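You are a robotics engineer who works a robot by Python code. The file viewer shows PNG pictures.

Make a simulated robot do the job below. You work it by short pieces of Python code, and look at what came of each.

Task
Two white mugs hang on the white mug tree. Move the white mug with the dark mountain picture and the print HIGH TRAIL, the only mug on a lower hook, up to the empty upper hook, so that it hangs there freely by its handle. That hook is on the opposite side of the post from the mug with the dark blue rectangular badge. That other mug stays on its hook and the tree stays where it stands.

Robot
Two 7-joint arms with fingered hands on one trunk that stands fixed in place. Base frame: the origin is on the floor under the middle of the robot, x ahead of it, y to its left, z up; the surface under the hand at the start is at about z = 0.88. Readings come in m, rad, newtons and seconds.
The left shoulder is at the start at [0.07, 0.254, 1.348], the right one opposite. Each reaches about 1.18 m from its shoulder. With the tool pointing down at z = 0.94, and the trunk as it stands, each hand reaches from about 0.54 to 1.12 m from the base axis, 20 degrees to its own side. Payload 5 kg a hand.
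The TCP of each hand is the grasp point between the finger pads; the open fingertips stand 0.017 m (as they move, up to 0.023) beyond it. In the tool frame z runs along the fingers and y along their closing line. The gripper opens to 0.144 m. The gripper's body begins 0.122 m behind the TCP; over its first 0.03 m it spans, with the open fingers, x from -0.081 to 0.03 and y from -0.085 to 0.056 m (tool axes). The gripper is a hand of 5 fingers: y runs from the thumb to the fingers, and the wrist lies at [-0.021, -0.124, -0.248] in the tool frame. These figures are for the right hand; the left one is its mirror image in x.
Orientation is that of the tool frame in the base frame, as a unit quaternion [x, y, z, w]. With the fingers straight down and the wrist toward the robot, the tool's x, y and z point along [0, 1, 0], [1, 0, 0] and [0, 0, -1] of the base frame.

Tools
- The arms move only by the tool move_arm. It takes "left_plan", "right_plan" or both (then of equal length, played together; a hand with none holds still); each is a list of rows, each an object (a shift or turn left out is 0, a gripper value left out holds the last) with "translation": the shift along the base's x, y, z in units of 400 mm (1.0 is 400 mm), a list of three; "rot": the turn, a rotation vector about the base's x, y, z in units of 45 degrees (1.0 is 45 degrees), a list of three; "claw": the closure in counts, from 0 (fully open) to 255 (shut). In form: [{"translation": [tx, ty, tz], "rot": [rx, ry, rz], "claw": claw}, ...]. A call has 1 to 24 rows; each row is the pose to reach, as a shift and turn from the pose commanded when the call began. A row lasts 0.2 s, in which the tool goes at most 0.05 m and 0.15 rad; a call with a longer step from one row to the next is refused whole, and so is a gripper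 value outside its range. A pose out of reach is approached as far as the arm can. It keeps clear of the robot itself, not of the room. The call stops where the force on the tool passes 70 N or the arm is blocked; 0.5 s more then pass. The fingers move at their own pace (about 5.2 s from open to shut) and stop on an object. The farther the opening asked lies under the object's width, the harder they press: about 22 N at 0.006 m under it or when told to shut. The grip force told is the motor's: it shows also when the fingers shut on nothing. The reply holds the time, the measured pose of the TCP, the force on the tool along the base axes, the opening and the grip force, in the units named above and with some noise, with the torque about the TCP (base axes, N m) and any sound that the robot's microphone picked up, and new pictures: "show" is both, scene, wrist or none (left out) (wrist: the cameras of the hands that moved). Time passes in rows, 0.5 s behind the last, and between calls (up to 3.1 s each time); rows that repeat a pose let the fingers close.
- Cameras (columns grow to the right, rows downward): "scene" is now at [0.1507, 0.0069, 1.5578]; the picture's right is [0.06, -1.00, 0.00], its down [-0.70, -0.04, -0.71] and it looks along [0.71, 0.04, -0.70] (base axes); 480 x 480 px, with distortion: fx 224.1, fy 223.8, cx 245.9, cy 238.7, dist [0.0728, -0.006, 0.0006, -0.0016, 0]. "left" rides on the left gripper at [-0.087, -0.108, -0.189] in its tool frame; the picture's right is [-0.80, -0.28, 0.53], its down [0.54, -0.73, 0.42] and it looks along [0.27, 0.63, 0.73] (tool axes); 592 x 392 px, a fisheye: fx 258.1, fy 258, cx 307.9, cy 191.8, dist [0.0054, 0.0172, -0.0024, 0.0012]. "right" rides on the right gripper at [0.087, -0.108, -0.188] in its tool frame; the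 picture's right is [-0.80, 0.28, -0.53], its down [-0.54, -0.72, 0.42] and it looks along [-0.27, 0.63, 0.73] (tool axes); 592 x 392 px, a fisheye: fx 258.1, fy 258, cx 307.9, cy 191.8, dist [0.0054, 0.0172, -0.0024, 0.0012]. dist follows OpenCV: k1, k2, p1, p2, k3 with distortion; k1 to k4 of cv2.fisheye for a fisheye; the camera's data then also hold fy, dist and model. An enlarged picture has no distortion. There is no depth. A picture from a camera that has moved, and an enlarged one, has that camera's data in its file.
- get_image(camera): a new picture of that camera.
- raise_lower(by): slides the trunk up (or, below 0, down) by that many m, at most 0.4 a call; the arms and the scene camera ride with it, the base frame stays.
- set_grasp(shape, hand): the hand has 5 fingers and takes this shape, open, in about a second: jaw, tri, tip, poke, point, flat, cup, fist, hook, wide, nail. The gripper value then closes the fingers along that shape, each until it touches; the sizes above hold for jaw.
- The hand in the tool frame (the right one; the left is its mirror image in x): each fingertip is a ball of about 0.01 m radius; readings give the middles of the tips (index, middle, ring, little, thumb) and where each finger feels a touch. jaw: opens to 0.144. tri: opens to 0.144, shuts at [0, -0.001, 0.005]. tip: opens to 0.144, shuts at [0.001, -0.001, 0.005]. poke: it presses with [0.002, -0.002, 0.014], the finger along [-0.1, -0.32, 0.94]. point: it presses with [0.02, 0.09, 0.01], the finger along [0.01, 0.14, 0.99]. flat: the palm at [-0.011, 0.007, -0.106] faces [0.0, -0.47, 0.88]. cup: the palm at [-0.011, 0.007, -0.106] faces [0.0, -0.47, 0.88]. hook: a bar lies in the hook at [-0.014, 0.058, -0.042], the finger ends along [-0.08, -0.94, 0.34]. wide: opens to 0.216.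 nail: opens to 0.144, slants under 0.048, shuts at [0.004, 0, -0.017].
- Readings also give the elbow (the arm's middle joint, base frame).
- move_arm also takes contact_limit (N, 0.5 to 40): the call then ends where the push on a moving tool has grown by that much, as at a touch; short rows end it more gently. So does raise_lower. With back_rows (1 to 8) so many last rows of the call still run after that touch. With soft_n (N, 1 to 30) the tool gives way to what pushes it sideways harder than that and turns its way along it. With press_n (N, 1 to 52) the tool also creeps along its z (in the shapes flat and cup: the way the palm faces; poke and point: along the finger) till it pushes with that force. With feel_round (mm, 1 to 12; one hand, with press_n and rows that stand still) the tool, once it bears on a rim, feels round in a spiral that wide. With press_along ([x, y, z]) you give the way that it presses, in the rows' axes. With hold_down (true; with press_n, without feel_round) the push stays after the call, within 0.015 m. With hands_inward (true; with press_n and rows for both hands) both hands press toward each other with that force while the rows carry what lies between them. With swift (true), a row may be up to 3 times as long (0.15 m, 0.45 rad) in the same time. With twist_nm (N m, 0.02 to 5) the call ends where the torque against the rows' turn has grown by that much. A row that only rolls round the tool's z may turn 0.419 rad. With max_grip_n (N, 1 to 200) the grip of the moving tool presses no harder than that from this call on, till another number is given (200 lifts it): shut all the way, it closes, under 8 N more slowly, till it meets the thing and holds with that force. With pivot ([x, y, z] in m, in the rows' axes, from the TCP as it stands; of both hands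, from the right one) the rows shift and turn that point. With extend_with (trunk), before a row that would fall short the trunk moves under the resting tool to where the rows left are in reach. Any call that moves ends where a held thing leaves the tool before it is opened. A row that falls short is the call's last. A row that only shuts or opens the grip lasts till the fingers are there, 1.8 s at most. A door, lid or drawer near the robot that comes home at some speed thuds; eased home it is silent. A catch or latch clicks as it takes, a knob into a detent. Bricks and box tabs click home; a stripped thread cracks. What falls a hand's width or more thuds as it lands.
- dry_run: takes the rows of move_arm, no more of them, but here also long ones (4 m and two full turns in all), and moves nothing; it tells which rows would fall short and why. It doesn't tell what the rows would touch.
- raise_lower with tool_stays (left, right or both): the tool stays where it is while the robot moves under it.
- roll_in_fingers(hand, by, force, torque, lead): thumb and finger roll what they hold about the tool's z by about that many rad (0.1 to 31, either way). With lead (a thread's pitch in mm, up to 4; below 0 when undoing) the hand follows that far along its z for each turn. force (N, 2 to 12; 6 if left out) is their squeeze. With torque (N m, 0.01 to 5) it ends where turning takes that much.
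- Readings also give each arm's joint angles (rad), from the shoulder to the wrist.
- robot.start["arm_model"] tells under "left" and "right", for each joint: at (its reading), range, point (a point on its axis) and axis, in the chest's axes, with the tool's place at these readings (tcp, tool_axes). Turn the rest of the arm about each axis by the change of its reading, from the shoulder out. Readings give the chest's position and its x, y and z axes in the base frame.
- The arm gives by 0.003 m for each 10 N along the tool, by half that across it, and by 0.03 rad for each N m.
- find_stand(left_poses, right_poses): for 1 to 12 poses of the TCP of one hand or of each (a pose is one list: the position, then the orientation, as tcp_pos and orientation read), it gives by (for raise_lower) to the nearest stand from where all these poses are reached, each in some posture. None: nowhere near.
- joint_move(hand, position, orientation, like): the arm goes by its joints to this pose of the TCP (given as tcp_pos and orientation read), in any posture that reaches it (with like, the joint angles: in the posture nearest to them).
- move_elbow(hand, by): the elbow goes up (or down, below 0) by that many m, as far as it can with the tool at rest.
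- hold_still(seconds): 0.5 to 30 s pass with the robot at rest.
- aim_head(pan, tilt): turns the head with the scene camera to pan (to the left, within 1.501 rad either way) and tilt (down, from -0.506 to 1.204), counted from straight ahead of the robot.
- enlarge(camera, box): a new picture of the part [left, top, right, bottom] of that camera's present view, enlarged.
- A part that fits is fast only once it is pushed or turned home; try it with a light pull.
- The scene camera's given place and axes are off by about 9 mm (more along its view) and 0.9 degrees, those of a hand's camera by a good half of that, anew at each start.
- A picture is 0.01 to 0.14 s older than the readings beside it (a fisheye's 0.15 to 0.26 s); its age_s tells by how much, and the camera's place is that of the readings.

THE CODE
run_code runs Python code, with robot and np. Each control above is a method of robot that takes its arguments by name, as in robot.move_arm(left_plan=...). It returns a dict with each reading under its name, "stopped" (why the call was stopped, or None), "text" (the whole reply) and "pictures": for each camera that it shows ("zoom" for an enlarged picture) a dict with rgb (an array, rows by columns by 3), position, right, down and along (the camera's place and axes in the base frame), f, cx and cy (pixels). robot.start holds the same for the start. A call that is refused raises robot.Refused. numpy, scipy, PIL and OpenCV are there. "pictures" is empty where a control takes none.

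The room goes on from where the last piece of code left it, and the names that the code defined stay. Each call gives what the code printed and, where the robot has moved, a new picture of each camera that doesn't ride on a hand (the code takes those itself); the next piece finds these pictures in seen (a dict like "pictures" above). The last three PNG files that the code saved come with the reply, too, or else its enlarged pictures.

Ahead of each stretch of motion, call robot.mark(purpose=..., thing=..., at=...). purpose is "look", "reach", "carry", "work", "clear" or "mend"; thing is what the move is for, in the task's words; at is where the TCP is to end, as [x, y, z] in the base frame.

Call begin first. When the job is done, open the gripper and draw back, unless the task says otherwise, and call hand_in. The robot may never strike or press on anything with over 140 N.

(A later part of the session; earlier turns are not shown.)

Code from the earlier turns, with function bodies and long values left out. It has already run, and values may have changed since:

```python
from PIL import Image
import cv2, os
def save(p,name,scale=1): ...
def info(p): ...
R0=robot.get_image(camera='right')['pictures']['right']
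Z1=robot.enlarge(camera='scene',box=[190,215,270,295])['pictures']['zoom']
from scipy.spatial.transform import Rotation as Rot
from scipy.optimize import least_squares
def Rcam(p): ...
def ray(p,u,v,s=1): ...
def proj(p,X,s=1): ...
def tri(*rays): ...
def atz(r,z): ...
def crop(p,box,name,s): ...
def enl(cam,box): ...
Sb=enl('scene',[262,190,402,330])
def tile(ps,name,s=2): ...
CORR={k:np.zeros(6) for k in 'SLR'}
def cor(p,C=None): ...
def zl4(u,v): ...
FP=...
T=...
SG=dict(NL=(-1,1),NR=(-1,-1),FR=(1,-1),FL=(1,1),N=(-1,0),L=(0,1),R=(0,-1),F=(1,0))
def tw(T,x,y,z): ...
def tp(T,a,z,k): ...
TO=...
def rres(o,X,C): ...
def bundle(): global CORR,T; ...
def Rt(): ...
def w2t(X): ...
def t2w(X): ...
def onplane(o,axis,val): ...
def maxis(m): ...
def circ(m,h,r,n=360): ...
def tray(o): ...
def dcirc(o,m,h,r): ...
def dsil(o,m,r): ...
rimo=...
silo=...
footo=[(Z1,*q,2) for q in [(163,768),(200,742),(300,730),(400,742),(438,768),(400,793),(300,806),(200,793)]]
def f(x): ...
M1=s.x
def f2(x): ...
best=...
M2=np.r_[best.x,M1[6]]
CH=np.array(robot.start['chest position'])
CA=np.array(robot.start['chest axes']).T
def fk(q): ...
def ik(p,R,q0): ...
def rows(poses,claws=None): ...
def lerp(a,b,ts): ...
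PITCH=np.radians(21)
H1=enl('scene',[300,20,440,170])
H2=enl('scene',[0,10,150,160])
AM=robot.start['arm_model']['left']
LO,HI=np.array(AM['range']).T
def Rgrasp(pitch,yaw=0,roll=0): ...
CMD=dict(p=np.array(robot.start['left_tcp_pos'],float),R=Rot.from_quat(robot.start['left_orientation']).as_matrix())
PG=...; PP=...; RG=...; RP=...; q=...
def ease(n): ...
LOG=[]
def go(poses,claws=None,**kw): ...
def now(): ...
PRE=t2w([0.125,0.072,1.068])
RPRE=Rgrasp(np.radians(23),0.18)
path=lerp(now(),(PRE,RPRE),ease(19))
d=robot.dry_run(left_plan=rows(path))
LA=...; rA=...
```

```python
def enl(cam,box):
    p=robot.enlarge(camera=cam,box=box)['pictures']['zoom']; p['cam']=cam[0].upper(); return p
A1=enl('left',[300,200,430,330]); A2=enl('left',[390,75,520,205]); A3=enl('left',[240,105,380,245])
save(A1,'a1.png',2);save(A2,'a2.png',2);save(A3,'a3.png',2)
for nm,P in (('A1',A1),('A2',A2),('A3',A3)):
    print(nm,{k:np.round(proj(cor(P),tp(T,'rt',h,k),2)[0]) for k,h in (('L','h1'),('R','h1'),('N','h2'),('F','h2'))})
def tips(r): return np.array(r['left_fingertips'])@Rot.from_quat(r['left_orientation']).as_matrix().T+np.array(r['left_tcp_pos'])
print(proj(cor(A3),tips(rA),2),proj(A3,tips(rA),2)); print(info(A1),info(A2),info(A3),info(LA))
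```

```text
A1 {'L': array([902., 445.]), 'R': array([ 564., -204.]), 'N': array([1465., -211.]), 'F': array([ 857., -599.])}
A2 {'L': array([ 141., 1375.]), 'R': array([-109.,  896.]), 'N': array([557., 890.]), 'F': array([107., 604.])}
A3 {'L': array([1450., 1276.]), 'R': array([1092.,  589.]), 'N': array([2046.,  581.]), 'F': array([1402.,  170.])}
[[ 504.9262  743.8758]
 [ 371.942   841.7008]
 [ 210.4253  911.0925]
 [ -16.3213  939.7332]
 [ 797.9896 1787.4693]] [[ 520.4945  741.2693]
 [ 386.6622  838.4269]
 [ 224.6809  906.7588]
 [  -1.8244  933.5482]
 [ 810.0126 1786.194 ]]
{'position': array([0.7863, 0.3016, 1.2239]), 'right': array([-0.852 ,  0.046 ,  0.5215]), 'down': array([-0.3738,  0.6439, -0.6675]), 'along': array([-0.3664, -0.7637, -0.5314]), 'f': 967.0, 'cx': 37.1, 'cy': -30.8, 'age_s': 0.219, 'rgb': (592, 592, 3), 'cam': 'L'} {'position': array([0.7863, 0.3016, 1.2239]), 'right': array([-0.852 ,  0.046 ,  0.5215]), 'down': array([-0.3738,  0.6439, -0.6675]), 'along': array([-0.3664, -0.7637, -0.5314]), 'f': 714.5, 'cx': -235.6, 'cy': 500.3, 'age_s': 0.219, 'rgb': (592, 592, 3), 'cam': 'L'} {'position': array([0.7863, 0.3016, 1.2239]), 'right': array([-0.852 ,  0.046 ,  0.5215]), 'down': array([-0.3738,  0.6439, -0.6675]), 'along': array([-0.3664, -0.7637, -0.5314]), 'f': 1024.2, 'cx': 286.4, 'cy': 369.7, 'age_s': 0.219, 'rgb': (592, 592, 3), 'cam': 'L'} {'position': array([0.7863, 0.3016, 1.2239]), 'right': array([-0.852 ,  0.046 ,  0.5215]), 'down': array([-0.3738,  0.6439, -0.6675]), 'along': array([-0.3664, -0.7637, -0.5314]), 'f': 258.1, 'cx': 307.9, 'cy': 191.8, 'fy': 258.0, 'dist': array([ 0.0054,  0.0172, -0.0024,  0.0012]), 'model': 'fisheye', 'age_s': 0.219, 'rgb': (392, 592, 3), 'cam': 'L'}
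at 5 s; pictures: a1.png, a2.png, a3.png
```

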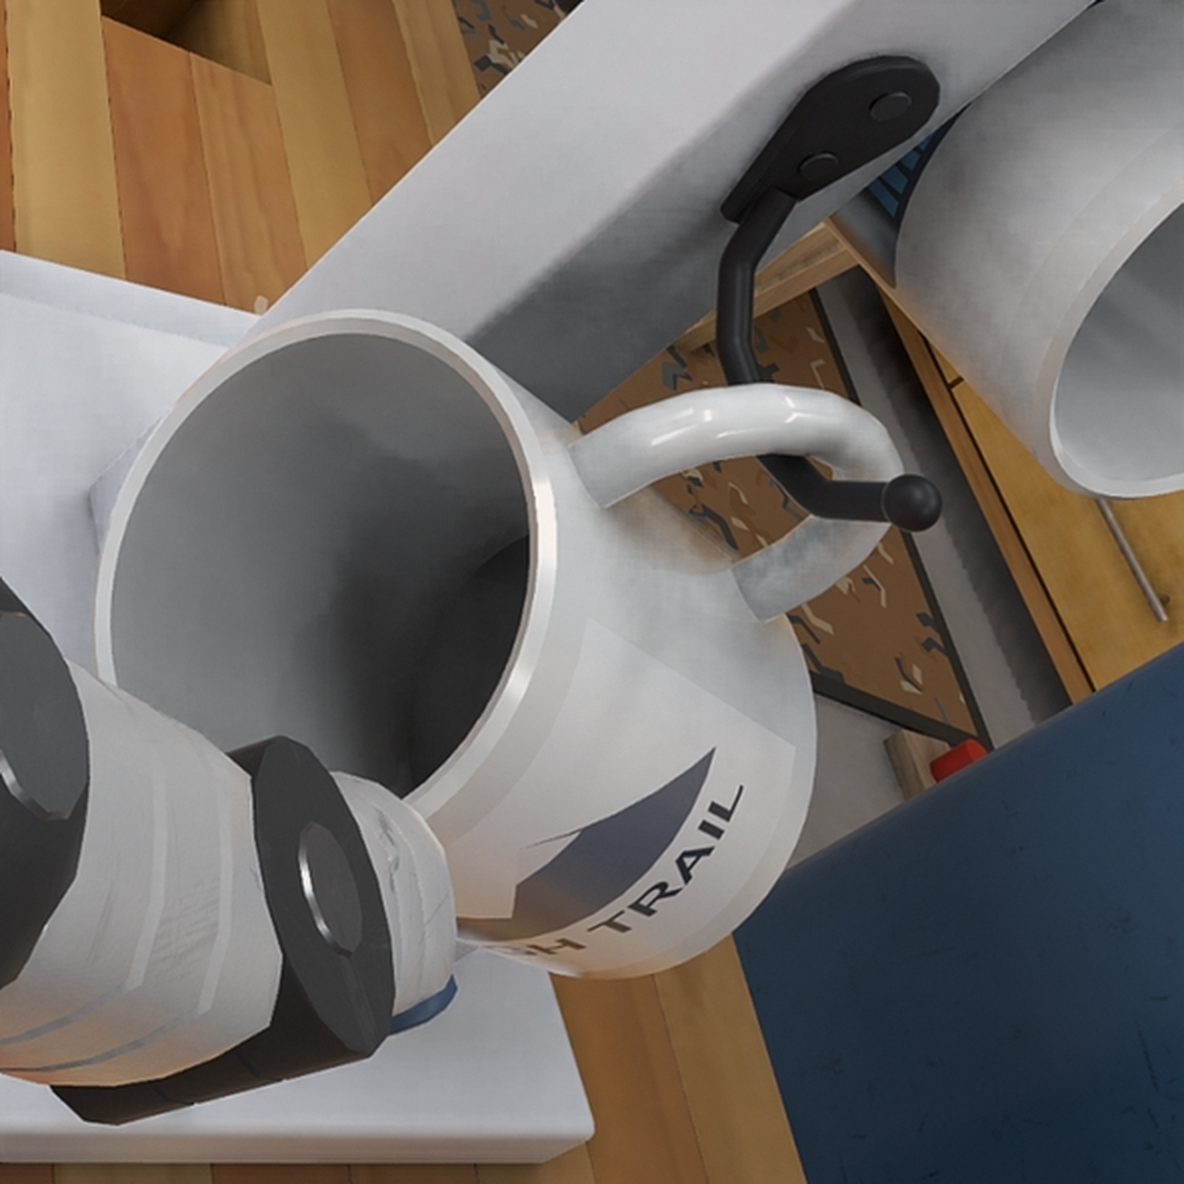

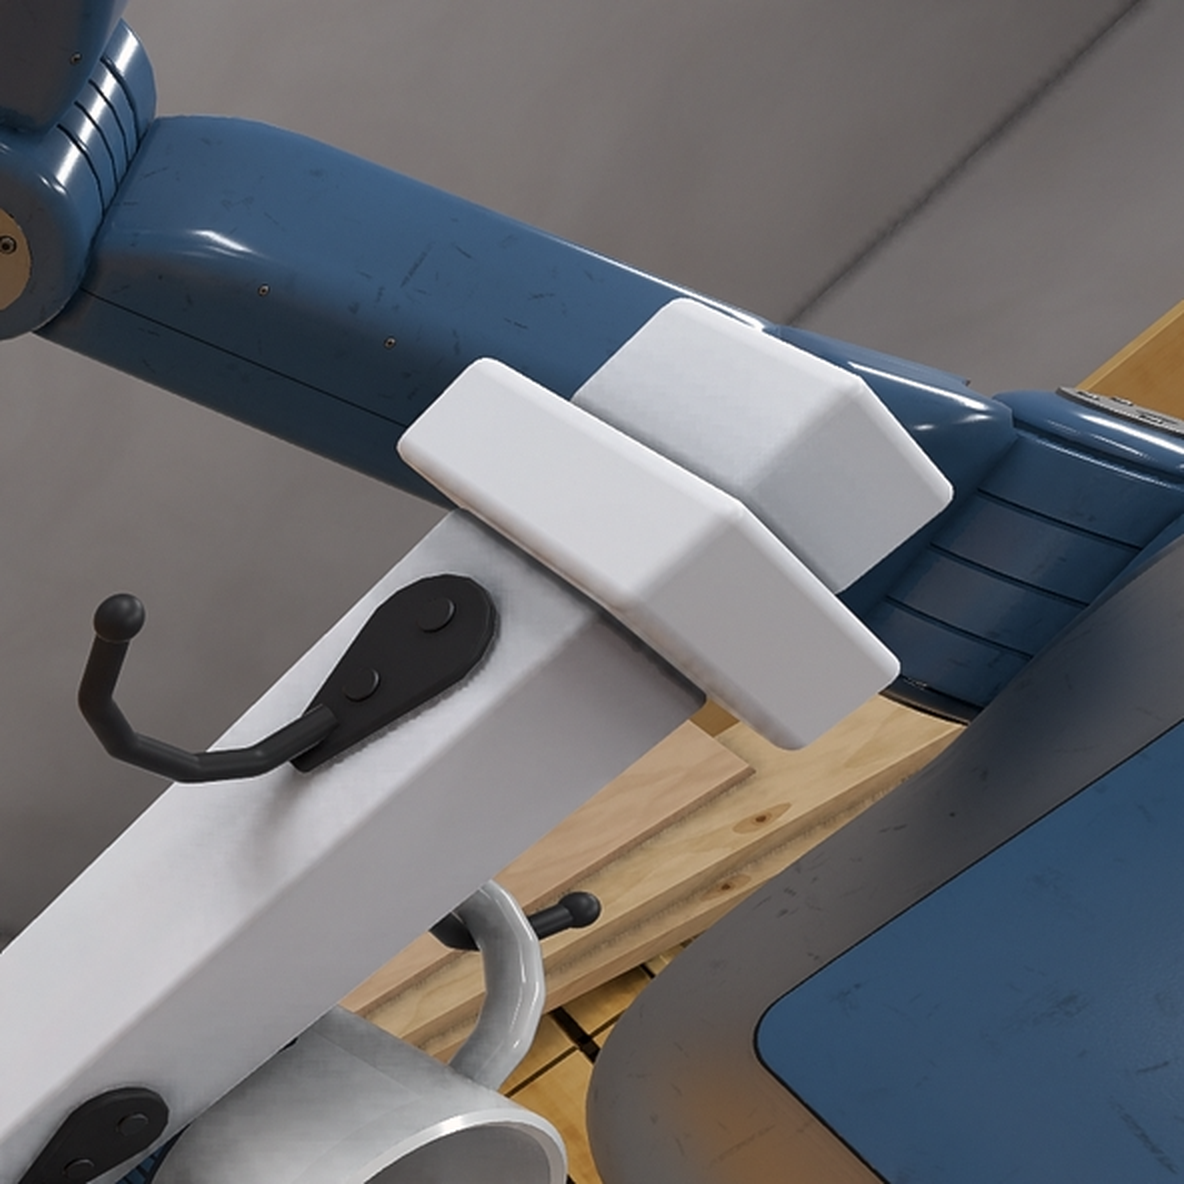

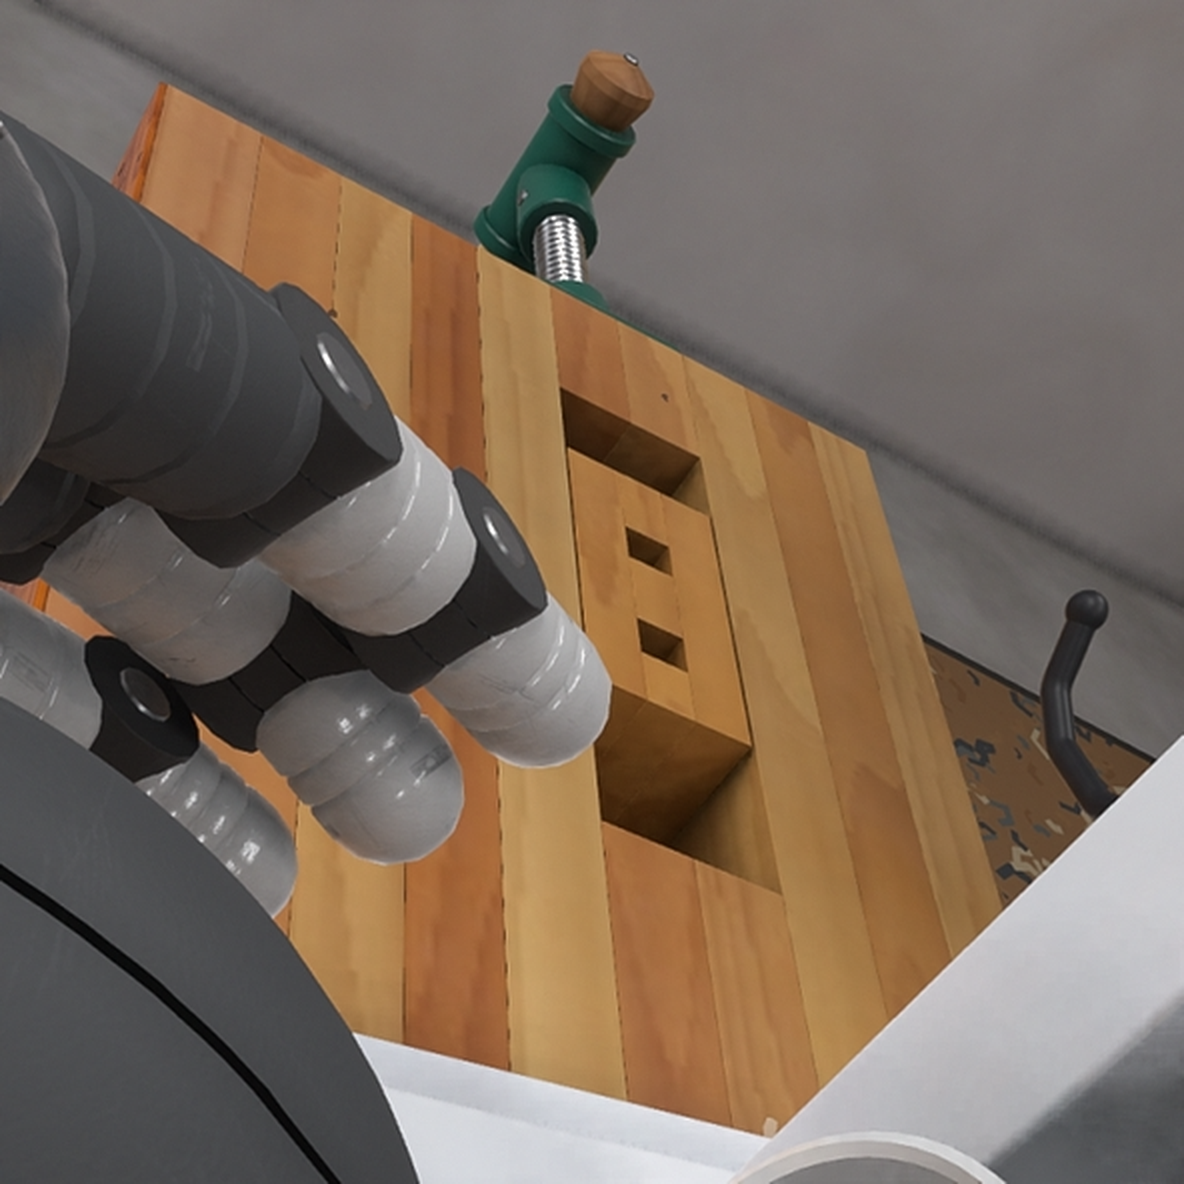

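```python
FP[11][1].append((A3,603,821,2)); FP[12][1].append((A3,781,896,2)); FP[13][1].append((A3,699,457,2)); FP[14][1].append((A3,560,387,2)); FP[15][1].append((A3,333,314,2)); FP[16][1].append((A3,665,397,2))
FP.append((1,[(A3,166,85,2),(Sb,855,481,2),(R0,599,744,2)]))
FP[10][1].append((LA,303,129,2)); FP[6][1].append((LA,151,254,2)); FP[7][1].append((LA,238,191,2))
TO+=[('rt','h1','L',(A1,912,503,2)),('rt','h1','R',(A3,1086,610,2)),('rt','h2','N',(A2,580,909,2)),('rt','h2','F',(A2,119,617,2)),
('a3','z4','FR',(A2,482,354,2)),('a3','z3','FR',(A2,394,447,2)),('a3','z4','FL',(A2,743,501,2)),('a3','z3','FL',(A2,620,617,2)),('a3','z4','NL',(A2,904,668,2)),('a3','z3','NL',(A2,792,754,2)),
('a4','z5','FR',(A2,679,295,2)),('a4','z5','FL',(A2,861,375,2)),('a4','z5','NL',(A2,957,493,2)),('a1','z1','NL',(A1,596,1130,2))]
for i in (5,6,7,8,10):
    X=tri(*[ray(cor(p),u,v,s) for p,u,v,s in FP[i][1] if p is not LA])[0]; print(i,X,proj(cor(LA),X,2))
```

```text
5 [ 1.0697 -0.0727  0.8988] [[160.8999 250.0882]]
6 [ 1.0628 -0.2317  0.8994] [[247.0139 190.4622]]
7 [ 0.8966 -0.2242  0.8992] [[362.6206 243.5848]]
8 [ 0.9037 -0.0658  0.8984] [[298.4804 316.8496]]
10 [ 1.0988 -0.4727  0.8974] [[309.4307 130.7723]]
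at 5 s; pictures: none, as the robot has not moved
```

```python
FP[6][1].pop(); FP[7][1].pop(); FP[5][1].append((LA,151,254,2)); FP[6][1].append((LA,238,191,2))
bundle()
for a,z,k,o in TO:
    if a=='rt': print(k,o[1:],np.round(proj(cor(o[0]),tp(T,a,z,k),o[3])[0]))
print(proj(cor(A3),tips(rA),2))
for uv,i in (((535,692),0),((388,789),1)):
    o,d=ray(cor(A3),*uv,2); P=tips(rA)[i]; Q=o+d*((P-o)@d); print('tip offset tool',(Q-P)@Rot.from_quat(rA['left_orientation']).as_matrix())
rimo2=rimo+[(A1,*q,2) for q in [(95,620),(110,520),(165,420),(245,345),(350,309),(450,335),(520,405),(553,490),(552,590),(522,695),(470,780)]]
silo2=silo+[(A1,*q,2) for q in [(500,368),(560,412)]]
def f(x):
    m=x[:5];R,H,rf=x[5:]
    return np.r_[[dcirc(o,m,H/2,R) for o in rimo2],[dsil(o,m,R) for o in silo2],[dcirc(o,m,-H/2,rf) for o in footo],dsil((Z1,461,715,2),m,R)]*1000
s=least_squares(f,M1);M1=s.x;print(M1,np.round(s.fun,1))
print('rim centre',M1[:3]+maxis(M1)*M1[6]/2,'bottom',M1[:3]-maxis(M1)*M1[6]/2)
print('far hook'); 
for uv in [(119,617),(95,698),(125,748),(187,768),(257,759),(325,717),(362,683),(435,615)]: print(onplane((A2,*uv,2),1,0))
print('left hook')
for uv in [(912,503),(822,498),(745,380),(733,340),(737,262),(780,197),(818,166),(891,105)]: print(onplane((A1,*uv,2),0,0))
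SA=enl('scene',[170,170,260,260]); save(SA,'sa2.png',2); print(proj(cor(SA),tips(rA),2), proj(cor(SA),[tp(T,'rt','h1','L'),tp(T,'rt','h2','N')],2))
```

```text
rms 0.6210012072122105 2.6062469061546385
{'S': array([-0.0111, -0.0139,  0.0103,  0.001 ,  0.0089, -0.0065]), 'L': array([-0.0079,  0.0071,  0.0059, -0.0079, -0.0001,  0.0059]), 'R': array([ 0.0053,  0.0077, -0.0119,  0.0007, -0.0024,  0.007 ])}
{'cx': (0.5701, 0.0015), 'cy': (0.0758, 0.0011), 'yaw': (0.1124, 0.0019), 'zt': (0.8809, 0.0036), 'a1': (0.0975, 0.0007), 'z1': (0.8994, 0.0035), 'a2': (0.0675, 0.0005), 'z2': (0.9186, 0.0035), 'ap': (0.0184, 0.0004), 'a3': (0.0292, 0.0002), 'z3': (1.2267, 0.0018), 'z4': (1.245, 0.0017), 'a4': (0.0181, 0.0002), 'z5': (1.2661, 0.0017), 'rt': (0.0745, 0.0005), 'h1': (1.0815, 0.0024), 'h2': (1.1843, 0.0019)}
L (203, 420, 2) [203. 420.]
L (1863, 473, 4) [1861.  477.]
R (827, 389, 2) [828. 389.]
R (111, 581, 2) [112. 580.]
N (490, 330, 2) [490. 329.]
L (912, 503, 2) [912. 502.]
R (1086, 610, 2) [1087.  610.]
N (580, 909, 2) [578. 909.]
F (119, 617, 2) [119. 617.]
[[ 565.4098  725.7906]
 [ 427.7785  825.8713]
 [ 262.2419  896.7018]
 [  31.8935  925.7228]
 [ 894.2222 1796.6377]]
tip offset tool [ 0.0007  0.0042 -0.004 ]
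tip offset tool [ 0.0014  0.0049 -0.0051]
[ 0.01    0.0595  1.0028 -0.0115  0.3321  0.0408  0.0956  0.0344] [-0.2 -0.7 -0.3 -0.5 -0.5 -0.1 -0.4 -0.8  0.3  0.6  0.1  0.1  0.4  0.4
  0.1 -0.3  0.1  0.  -0.2  0.2  0.2  0.1  0.5  0.4 -0.1  0.6  0.  -0.1
  0.4  0.3 -0.7 -0.1 -0.3 -0.3 -0.5  0.1  0.2  0.2  0.2 -0.1 -0.4 -0.1
 -0.   0.1 -0.3 -0.5]
rim centre [0.0552 0.059  1.0184] bottom [-0.0352  0.06    0.9872]
far hook
[0.0745 0.     1.1843]
[0.0662 0.     1.1715]
[0.0529 0.     1.1667]
[0.0383 0.     1.1691]
[0.0273 0.     1.1766]
[0.023  0.     1.1886]
[0.0228 0.     1.1964]
[0.0226 0.     1.2112]
left hook
[0.     0.0746 1.0816]
[0.     0.0666 1.069 ]
[0.     0.0442 1.0657]
[0.     0.0375 1.0668]
[0.     0.0271 1.0735]
[0.     0.023  1.0854]
[0.     0.0231 1.0936]
[0.     0.023  1.1088]
[[648.7851 553.2022]
 [648.0605 588.7523]
 [645.4817 601.5986]
 [637.3084 577.2794]
 [226.1875 632.6803]] [[386.7956 852.4047]
 [641.3445 771.9833]]
at 5 s; pictures: sa2.png
```

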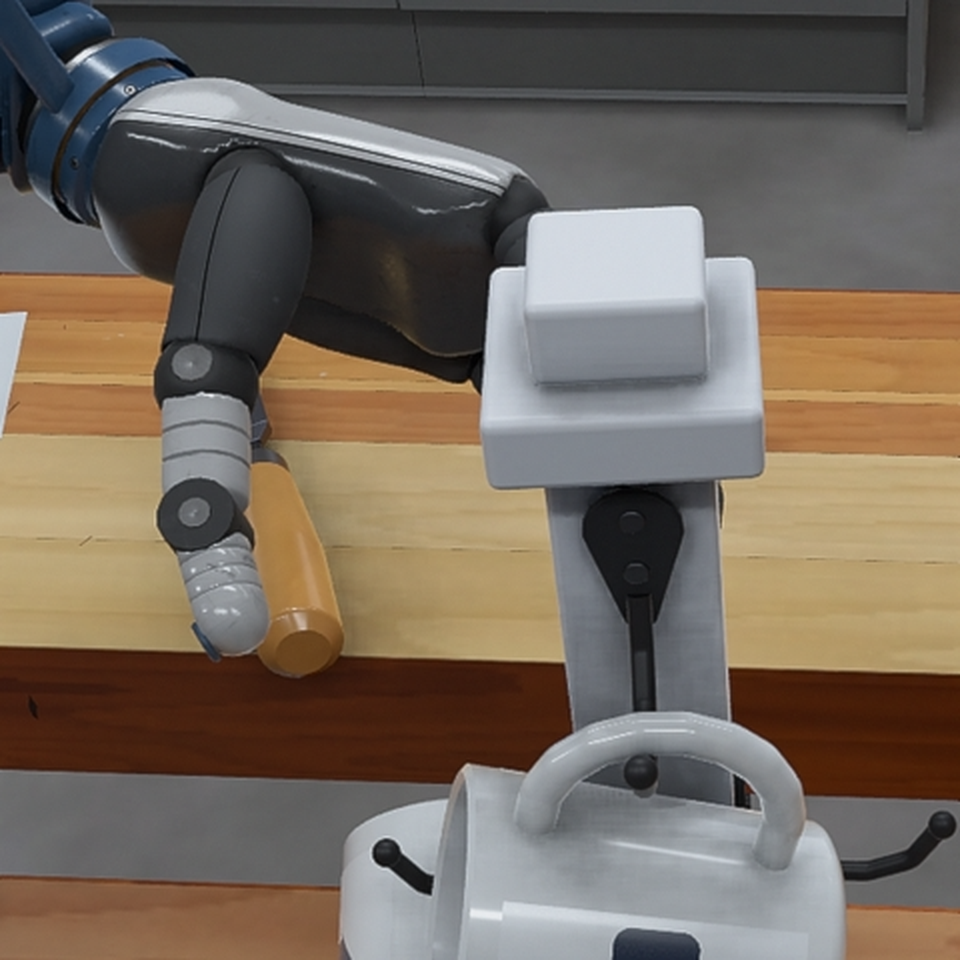

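```python
H1['cam']='S';H2['cam']='S'
def tipsh(r,h): return np.array(r[h+'_fingertips'])@Rot.from_quat(r[h+'_orientation']).as_matrix().T+np.array(r[h+'_tcp_pos'])
print('H1',proj(cor(H1),tipsh(robot.start,'right'),2)); print('H2',proj(cor(H2),tipsh(robot.start,'left'),2))
RF=enl('right',[300,135,390,225]); save(RF,'rf.png',2); print('RF',proj(cor(RF),tipsh(rA,'right'),2),proj(RF,tipsh(rA,'right'),2))
LF=enl('left',[300,270,390,360]); save(LF,'lf.png',2); print('LF',proj(cor(LF),tipsh(rA,'left'),2)[4],proj(LF,tipsh(rA,'left'),2)[4])
for P,h,obs in ((H1,'right',((190,698),(241,701),None,(366,630),(286,851))),(H2,'left',((677,686),(622,686),(562,669),None,(423,843)))):
    for i,uv in enumerate(obs):
        if uv is None: continue
        o,d=ray(cor(P),*uv,2); X=tipsh(robot.start,h)[i]; Q=o+d*((X-o)@d); print(h,i,(Q-X)@Rot.from_quat(robot.start[h+'_orientation']).as_matrix())
```

```text
H1 [[179.4829 707.1904]
 [232.2315 711.7906]
 [287.1753 697.822 ]
 [352.1598 641.03  ]
 [276.8772 864.7973]]
H2 [[670.9944 698.0245]
 [613.5806 700.0143]
 [556.6553 682.0031]
 [472.3873 618.8576]
 [418.2178 863.0073]]
RF [[ 228.975   620.9864]
 [ 437.9929  790.1655]
 [ 688.0088  908.4854]
 [1083.9682  950.0998]
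 [-442.5859 2882.3564]] [[ 256.8159  578.3896]
 [ 462.7972  741.8408]
 [ 708.601   854.7052]
 [1095.9764  889.3331]
 [-357.8843 2735.8084]]
LF [547.2509 505.3364] [444.9283 492.6463]
right 0 [-0.0041  0.0004 -0.004 ]
right 1 [-0.0031  0.0008 -0.0046]
right 3 [-0.0047 -0.0001 -0.0047]
right 4 [-0.0025  0.0015 -0.005 ]
left 0 [-0.0028  0.003  -0.0038]
left 1 [-0.0037  0.0039 -0.0043]
left 2 [-0.0027  0.0032 -0.0041]
left 4 [-0.0022  0.0041 -0.0052]
at 5 s; pictures: rf.png, lf.png
```

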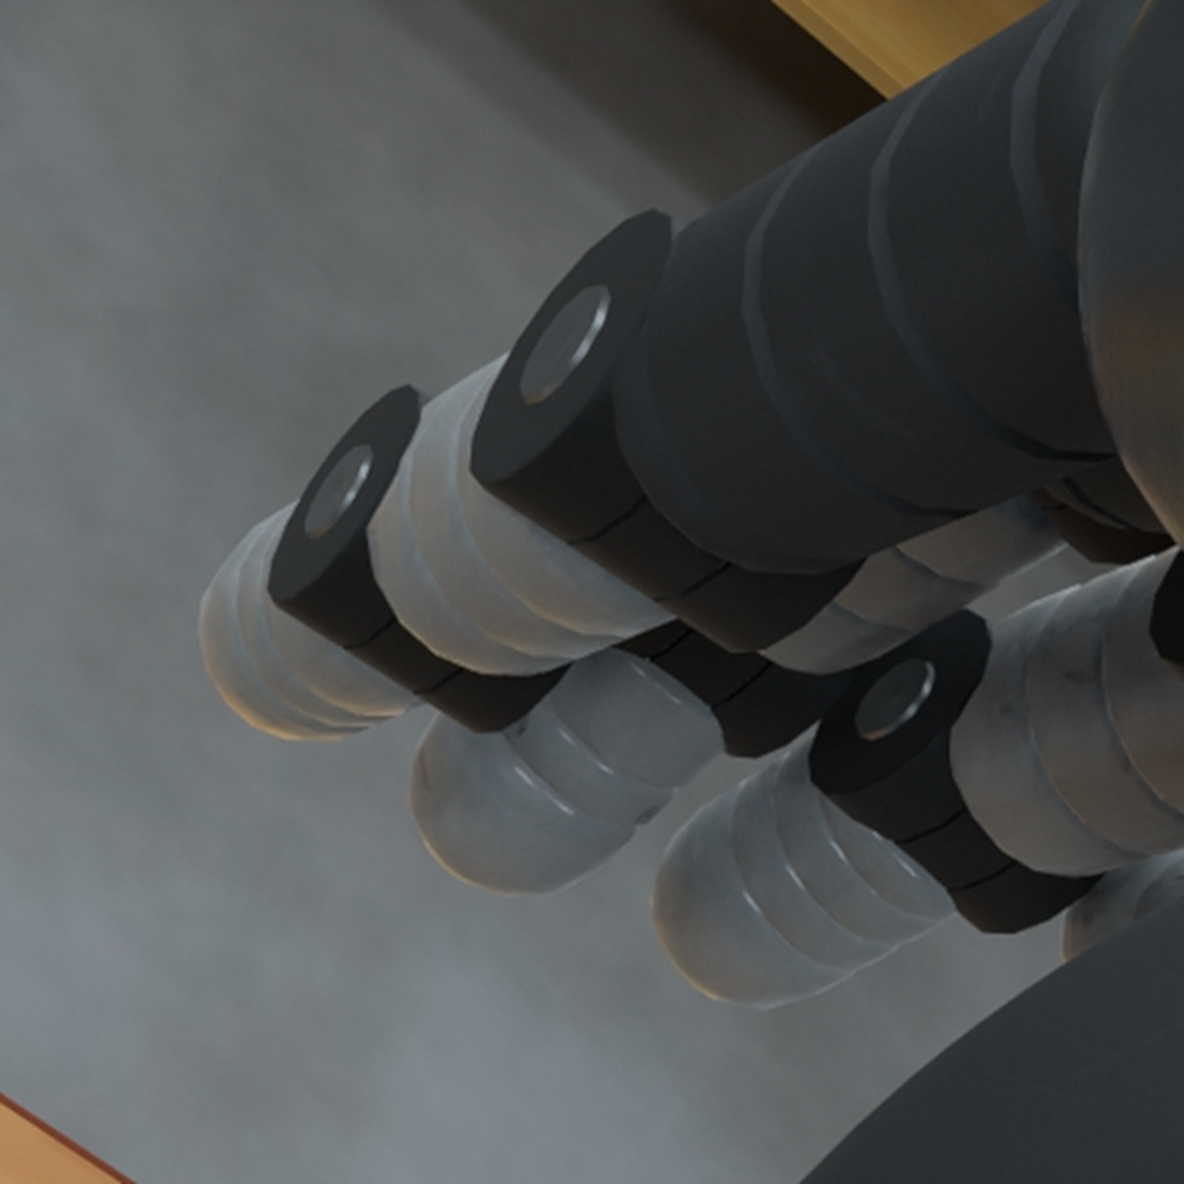

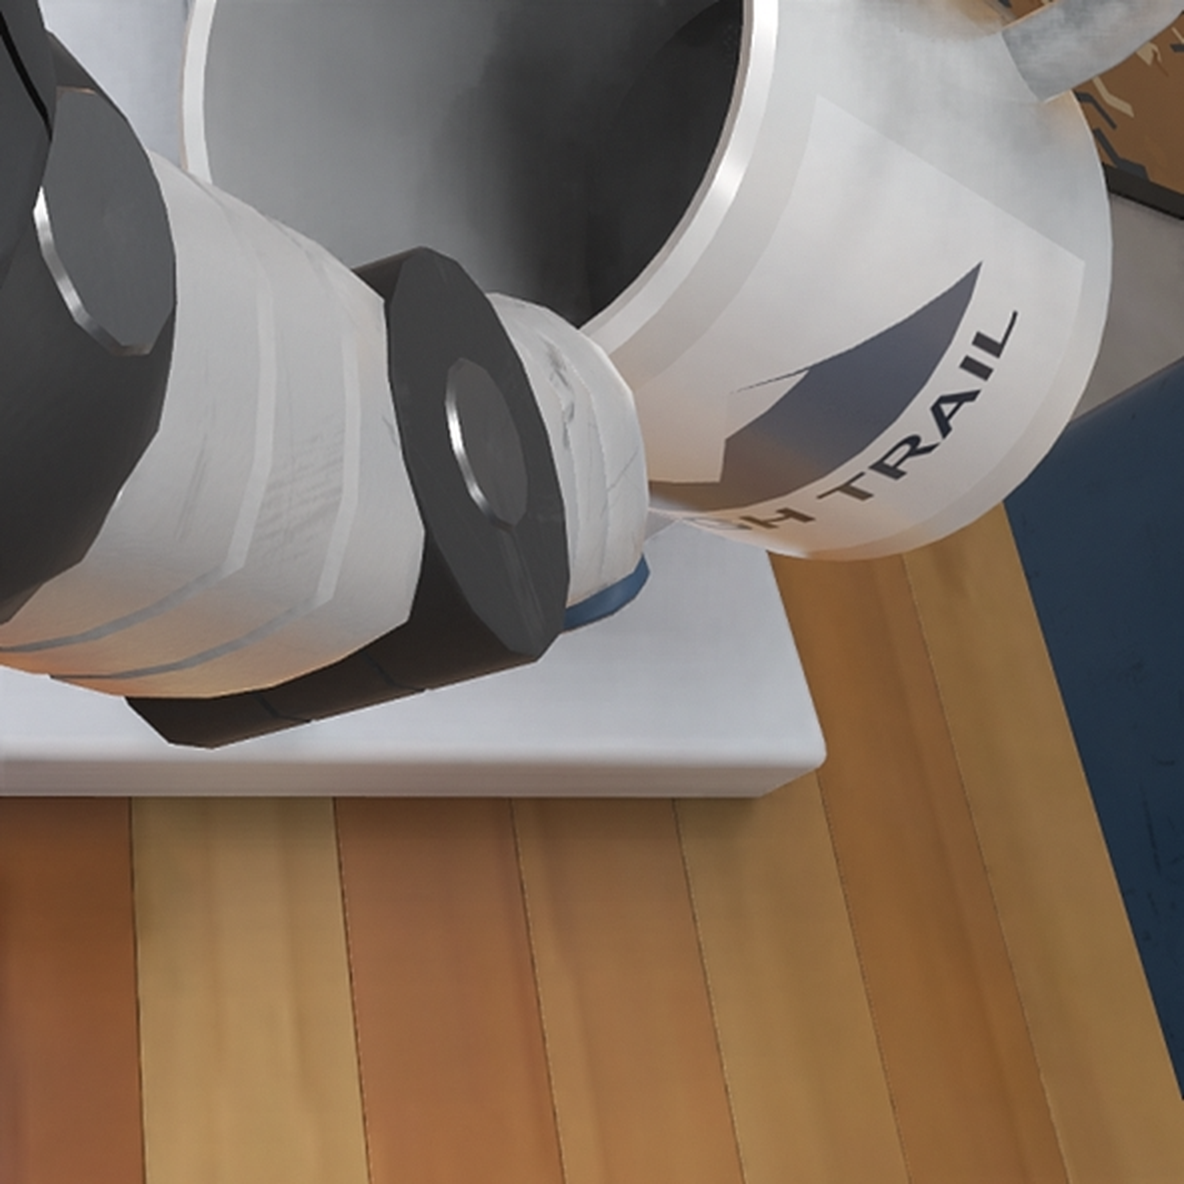

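```python
st=robot.start
FT=[(st,'right',0,(H1,190,698,2)),(st,'right',1,(H1,241,701,2)),(st,'right',4,(H1,286,851,2)),(st,'left',0,(H2,677,686,2)),(st,'left',1,(H2,622,686,2)),(st,'left',4,(H2,423,843,2)),
(rA,'left',4,(SA,231,617,2)),(rA,'left',0,(A3,535,692,2)),(rA,'left',1,(A3,388,789,2)),(rA,'left',4,(LF,490,452,2)),(rA,'right',0,(RF,315,625,2)),(rA,'right',1,(RF,523,783,2)),(rA,'right',2,(RF,763,898,2))]
T['dz']=0.
def bundle(sdz=0.01,verbose=True):
    global T,CORR
    keys=list(T); X0=[tri(*[ray(cor(p),u,v,s) for p,u,v,s in ob])[0] for _,ob in FP]
    cams=list(CORR)
    x0=np.r_[np.concatenate([CORR[k] for k in cams]),[T[k] for k in keys],np.ravel(X0)]; n=6*len(cams)
    def un(x): return {k:x[6*i:6*i+6] for i,k in enumerate(cams)},dict(zip(keys,x[n:n+len(keys)])),x[n+len(keys):].reshape(-1,3)
    def ft(C,t):
        r=[]
        for rr,h,i,o in FT:
            R=Rot.from_quat(rr[h+'_orientation']).as_matrix(); X=tipsh(rr,h)[i]+R[:,2]*t['dz']; oo,d=ray(cor(o[0],C),*o[1:]); r.append((oo+d*((X-oo)@d)-X)@R)
        return np.array(r)
    def f(x):
        C,t,X=un(x); r=[[t['dz']/sdz]]
        for k in cams:
            w=1 if k=='S' else .55
            r+=[C[k][:3]/(0.009*w),C[k][3:]/(0.0055*w)]
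        for (tb,ob),P in zip(FP,X):
            for o in ob: r.append(rres(o,P,C)/0.001)
            if tb: r.append([(P[2]-t['zt']-0.0005)/0.001])
        for a,z,k,o in TO: r.append(rres(o,tp(t,a,z,k),C)/(0.0007 if a=='rt' else 0.002))
        r.append(ft(C,t).ravel()/0.001)
        return np.concatenate(r)
    s=least_squares(f,x0,loss='soft_l1',f_scale=2); CORR,T,X=un(s.x)
    print('cost',s.cost,np.abs(s.fun).max()); print(CORR); 
    sd=np.sqrt(np.diag(np.linalg.inv(s.jac.T@s.jac)))[n:n+len(keys)]
    print({k:(round(float(v),4),round(float(e),4)) for (k,v),e in zip(T.items(),sd)}); 
    if verbose: print(np.round(ft(CORR,T)*1000,1).tolist())
bundle()
s=least_squares(f,M1);M1=s.x;print(M1,np.abs(s.fun).max())
print('rim centre',M1[:3]+maxis(M1)*M1[6]/2,'bottom',M1[:3]-maxis(M1)*M1[6]/2)
```

```text
cost 65.99280522429439 3.2723232100255264
{'S': array([-0.0101, -0.0141,  0.0096, -0.0022,  0.012 , -0.0048]), 'L': array([-0.0075,  0.0054,  0.006 , -0.0056,  0.0038,  0.0069]), 'R': array([ 0.0046,  0.0071, -0.0131, -0.0043, -0.0024,  0.0067])}
{'cx': (0.5681, 0.0007), 'cy': (0.0788, 0.0004), 'yaw': (0.1136, 0.0018), 'zt': (0.8804, 0.001), 'a1': (0.0971, 0.0003), 'z1': (0.8988, 0.0012), 'a2': (0.0673, 0.0004), 'z2': (0.918, 0.0012), 'ap': (0.0184, 0.0005), 'a3': (0.029, 0.0002), 'z3': (1.2244, 0.0006), 'z4': (1.2427, 0.0006), 'a4': (0.018, 0.0003), 'z5': (1.2637, 0.0006), 'rt': (0.074, 0.0002), 'h1': (1.0801, 0.0006), 'h2': (1.1823, 0.0005), 'dz': (-0.0024, 0.001)}
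[[-0.6, -0.5, 0.9], [0.4, 0.0, 0.3], [1.0, 0.3, -0.0], [-0.5, 0.0, 0.9], [-1.5, 0.9, 0.4], [-0.7, 0.8, -0.6], [-0.1, -1.0, -0.1], [0.8, -0.1, -0.2], [1.4, 0.6, -1.2], [1.0, 0.9, -0.6], [-1.4, -0.9, 0.2], [-0.8, -0.2, -0.3], [0.1, -0.1, 0.1]]
[ 0.0098  0.0591  1.0019 -0.0127  0.3326  0.0406  0.0954  0.0343] 0.9248682474004204
rim centre [0.0549 0.0585 1.0175] bottom [-0.0353  0.0597  0.9863]
at 5 s; pictures: none, as the robot has not moved
```

```python
def mframe(m,roll=0):
    a=maxis(m); e1=np.cross([0,0,1],a); e1/=np.linalg.norm(e1); e2=np.cross(a,e1)
    return np.c_[a,e1,e2]@Rot.from_euler('x',roll).as_matrix()   # x: axis to the rim, z: handle
hc=[(A1,*q,2) for q in [(587,476),(650,444),(712,424),(770,418),(826,432),(868,475),(848,532),(795,570),(749,595)]]+[zl4(*q) for q in [(635,345),(720,362),(800,398),(870,438),(950,495),(1000,560),(985,590),(910,570)]]
def hline(h,n=60):
    t=np.linspace(0,np.pi,n); c=np.cos(t); s=np.sin(t)
    return np.c_[h[0]+h[1]*np.sign(c)*np.abs(c)**h[3],0*t,M1[5]-0.002+h[2]*np.abs(s)**h[3]]
def dpoly(o,P):
    oo,d=tray(o); W=P-oo; W=W-np.outer(W@d,d)
    A=W[:-1];B=W[1:]-W[:-1]; t=np.clip(-(A*B).sum(1)/(B*B).sum(1),0,1); Q=A+B*t[:,None]; n=np.linalg.norm(Q,axis=1); i=n.argmin()
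    return n[i]*np.sign(np.cross(B[i],Q[i])@d)
def fh(x): P=hline(x[:4])@mframe(M1,x[4]).T+M1[:3]; return np.array([dpoly(o,P) for o in hc])*1000
s=least_squares(fh,[0,.029,.03,.9,0.05]);HH=s.x;print(HH,np.round(s.fun,1))
P=hline(HH)@mframe(M1,HH[4]).T+M1[:3]; print('top of handle',P[P[:,2].argmax()])
print('half thickness',[round(dpoly((A1,*q,2),P),4) for q in [(640,410),(700,390),(760,383),(820,390),(660,478),(720,460),(780,455)]])
FH=np.array([onplane((A2,*uv,2),1,0) for uv in [(119,617),(95,698),(125,748),(187,768),(257,759),(325,717)]]);print(FH)
print(np.array([onplane((A1,*uv,2),0,0) for uv in [(912,503),(822,498),(745,380),(733,340),(737,262),(780,197)]]))
print(np.array([onplane((Z1,*uv,2),0,0) for uv in [(827,389),(793,428),(745,440),(718,438)]]))
print('rod r',dpoly((A2,187,783,2),FH),dpoly((A2,190,753,2),FH),'ball r',np.linalg.norm(onplane((Z1,827,389,2),0,0)-onplane((Z1,843,389,2),0,0)))
def overlay(p,polys,name,s=2):
    im=cv2.resize(np.asarray(p['rgb']).astype(np.uint8),None,fx=s,fy=s,interpolation=cv2.INTER_CUBIC).copy()
    for P,c in polys:
        uv=proj(cor(p),P,s); cv2.polylines(im,[np.round(uv*8).astype(np.int32)],False,c,1,cv2.LINE_AA,3)
    Image.fromarray(im).save(name)
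def mugpolys(c,R):
    t=np.linspace(0,2*np.pi,90); ring=lambda h,r: np.c_[h+0*t,r*np.cos(t),r*np.sin(t)]@R.T+c
    return [(ring(M1[6]/2,M1[5]),(255,0,0)),(ring(-M1[6]/2+.005,M1[5]),(255,0,0)),(hline(HH)@R.T+c,(0,200,0))]
HK=FH[:,[0,2]]-[0,T['h2']]
def hook(k,dense=False):
    z=T['h1'] if k in 'LR' else T['h2']; H=HK
    if dense: H=np.vstack([np.linspace(HK[i],HK[i+1],10,endpoint=False) for i in range(len(HK)-1)])
    return np.c_[H[:,0]*SG[k][0],H[:,0]*SG[k][1],H[:,1]+z]
def treepolys(): return [(t2w(hook(k)),(0,255,255)) for k in 'LRNF']+[(np.linspace(tp(T,'ap','z2',k),tp(T,'ap','z3',k),30),(255,0,255)) for k in ('NL','NR','FL','FR')]
overlay(A1,mugpolys(t2w(M1[:3]),Rt()@mframe(M1,HH[4]))+treepolys(),'o1.png')
```

```text
[0.0031 0.0293 0.0314 0.7828 0.0379] [-0.1  0.1  0.  -0.   0.1  0.   0.1 -0.2 -0.2 -0.1  0.2 -0.2  0.   0.5
 -0.9  1.  -0.6]
top of handle [0.0038 0.0566 1.0717]
half thickness [np.float64(0.0049), np.float64(0.005), np.float64(0.0049), np.float64(0.0053), np.float64(-0.0047), np.float64(-0.005), np.float64(-0.0051)]
[[ 0.074   0.      1.1824]
 [ 0.0657 -0.      1.1696]
 [ 0.0525  0.      1.1649]
 [ 0.038   0.      1.1672]
 [ 0.0271  0.      1.1747]
 [ 0.0228 -0.      1.1866]]
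[[ 0.      0.0741  1.0802]
 [-0.      0.0662  1.0677]
 [-0.      0.0439  1.0644]
 [ 0.      0.0373  1.0655]
 [ 0.      0.0269  1.0721]
 [-0.      0.0228  1.084 ]]
[[ 0.     -0.0741  1.0799]
 [ 0.     -0.0662  1.0666]
 [ 0.     -0.0546  1.0631]
 [-0.     -0.048   1.0643]]
rod r -0.0026679012261337635 0.0025868129460529985 ball r 0.0038449460116019227
at 5 s; pictures: o1.png
```

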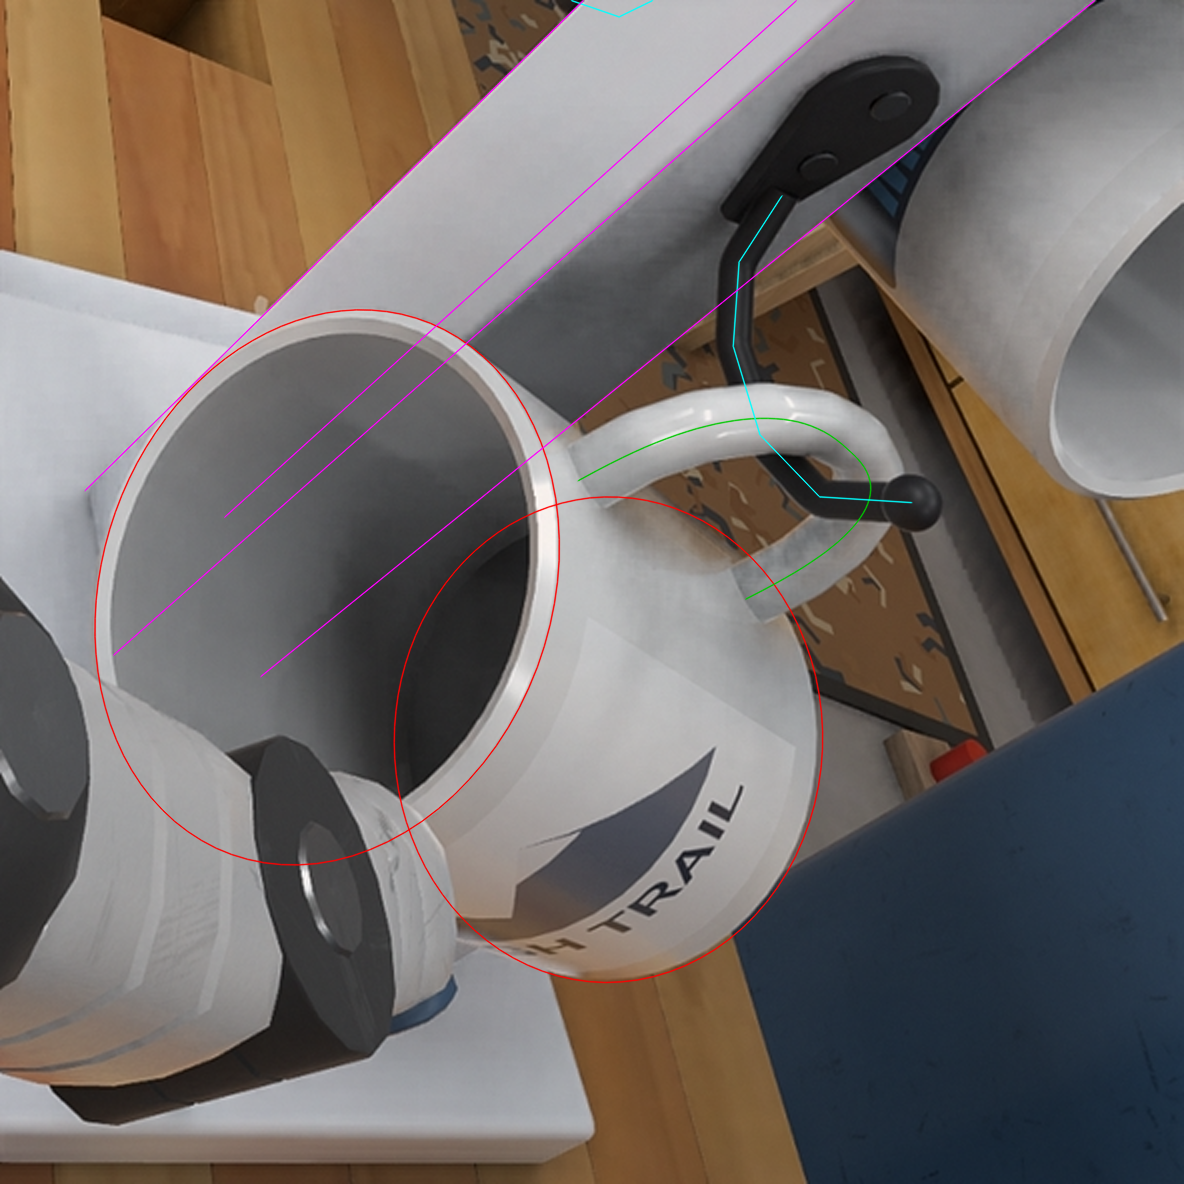

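```python
PITCH=M1[4]
RG=Rgrasp(PITCH,M1[3]); ax=maxis(M1)
PG=t2w(M1[:3]+ax*0.0342)-RG[:,0]*0.005; print(w2t(PG))
def bez(P,ts):
    out=[]
    for t in ts:
        Q=[np.array(p,float) for p in P]
        while len(Q)>1: Q=[a+(b-a)*t for a,b in zip(Q[:-1],Q[1:])]
        out.append(Q[0])
    return out
ts=ease(9); a=now()
ps=bez([a[0],PG-RG[:,2]*0.06,PG-RG[:,2]*0.035,PG],ts); Rs=[R for _,R in lerp(a,(PG,RG),1-(1-ts)**2)]
path=list(zip(ps,Rs))
for p,R in path:
    X=w2t(np.array(rA['left_fingertips'])@R.T+p)-M1[:3]; h=X@ax; print(np.round(h-M1[6]/2,3),np.round(np.linalg.norm(X-np.outer(h,ax),axis=1)-M1[5]-.01,3),np.round(X[:,0].min()+M1[0]-.0284,4))
d=robot.dry_run(left_plan=rows(path)); print(d['text'])
if 'every row' in d['text']:
    robot.mark(purpose='reach',thing='white mug with the print HIGH TRAIL',at=PG.tolist())
    rB=go(path,np.linspace(64,80,9))
    LB=robot.get_image(camera='left')['pictures']['left']; LB['cam']='L'; save(LB,'lb.png',2)
    B1=enl('left',[255,160,425,330]); overlay(B1,mugpolys(t2w(M1[:3]),Rt()@mframe(M1,HH[4]))+treepolys(),'o1.png')
    BR=enl('right',[10,240,120,392]); save(BR,'br.png',1.5)
    print(w2t(tips(rB)))
```

```text
[0.0405 0.0587 1.0178]
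[0.083 0.084 0.092 0.113 0.063] [0.012 0.004 0.005 0.013 0.026] 0.0786
[0.072 0.072 0.08  0.101 0.056] [0.012 0.007 0.01  0.019 0.023] 0.0732
[0.056 0.057 0.064 0.085 0.045] [0.013 0.01  0.015 0.025 0.019] 0.0652
[0.04  0.039 0.046 0.067 0.033] [0.014 0.012 0.018 0.03  0.017] 0.0553
[0.023 0.022 0.029 0.049 0.02 ] [0.015 0.014 0.021 0.034 0.015] 0.0425
[0.007 0.006 0.013 0.033 0.007] [0.015 0.014 0.022 0.035 0.015] 0.0279
[-0.006 -0.007 -0.     0.019 -0.005] [0.015 0.014 0.022 0.036 0.015] 0.0153
[-0.016 -0.016 -0.01   0.01  -0.015] [0.015 0.014 0.022 0.036 0.015] 0.0064
[-0.019 -0.02  -0.013  0.006 -0.018] [0.015 0.014 0.022 0.036 0.015] 0.0031
every row is in reach
left fingertips at the last pose, as now bent (base frame): [[0.598, 0.076, 1.025], [0.606, 0.076, 1.003], [0.619, 0.077, 0.982], [0.645, 0.078, 0.968], [0.59, 0.204, 1.017]]
time: 7.3
left_tcp_pos: [0.6015, 0.1416, 1.0203]
left_orientation: [0.813, 0.041, -0.58, 0.029]
left_wrist_force: [0.0, 0.5, -0.3]
left_wrist_torque: [0.01, 0.01, -0.02]
left_finger_gap: 0.1006
left_grip_force: 0.1
left_shape: jaw
left_fingertips: [[-0.0077, 0.0603, 0.0061], [0.016, 0.059, 0.006], [0.039, 0.0615, 0.0001], [0.0599, 0.0623, -0.0178], [0.0007, -0.0602, 0.0043]]
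left_joint angles: [0.899, 0.485, -0.885, 1.14, 2.203, -1.916, -0.29]
left_elbow: [0.4182, 0.4472, 1.0993]
left joints allow a turn about the tool's z of: [0.349, -2.793]
trunk travel left (down, up): [-0.445, 0.495]
chest position: [0.0091, 0.0001, 1.3465]
chest axes: [[1.0, 0.0, -0.0066], [0.0, 1.0, 0.0], [0.0066, 0.0, 1.0]]
head pan, tilt: [0.058, 0.77]
stopped None err [-0.0002 -0.0001  0.0025] [ 0.0003  0.0012 -0.0005]
[[ 0.0313 -0.0016  1.0256]
 [ 0.0391 -0.0004  1.0032]
 [ 0.0521 -0.003   0.9834]
 [ 0.0759 -0.0041  0.9694]
 [ 0.0373  0.1189  1.0183]]
at 7 s; pictures: scene, lb.png, o1.png, br.png
```

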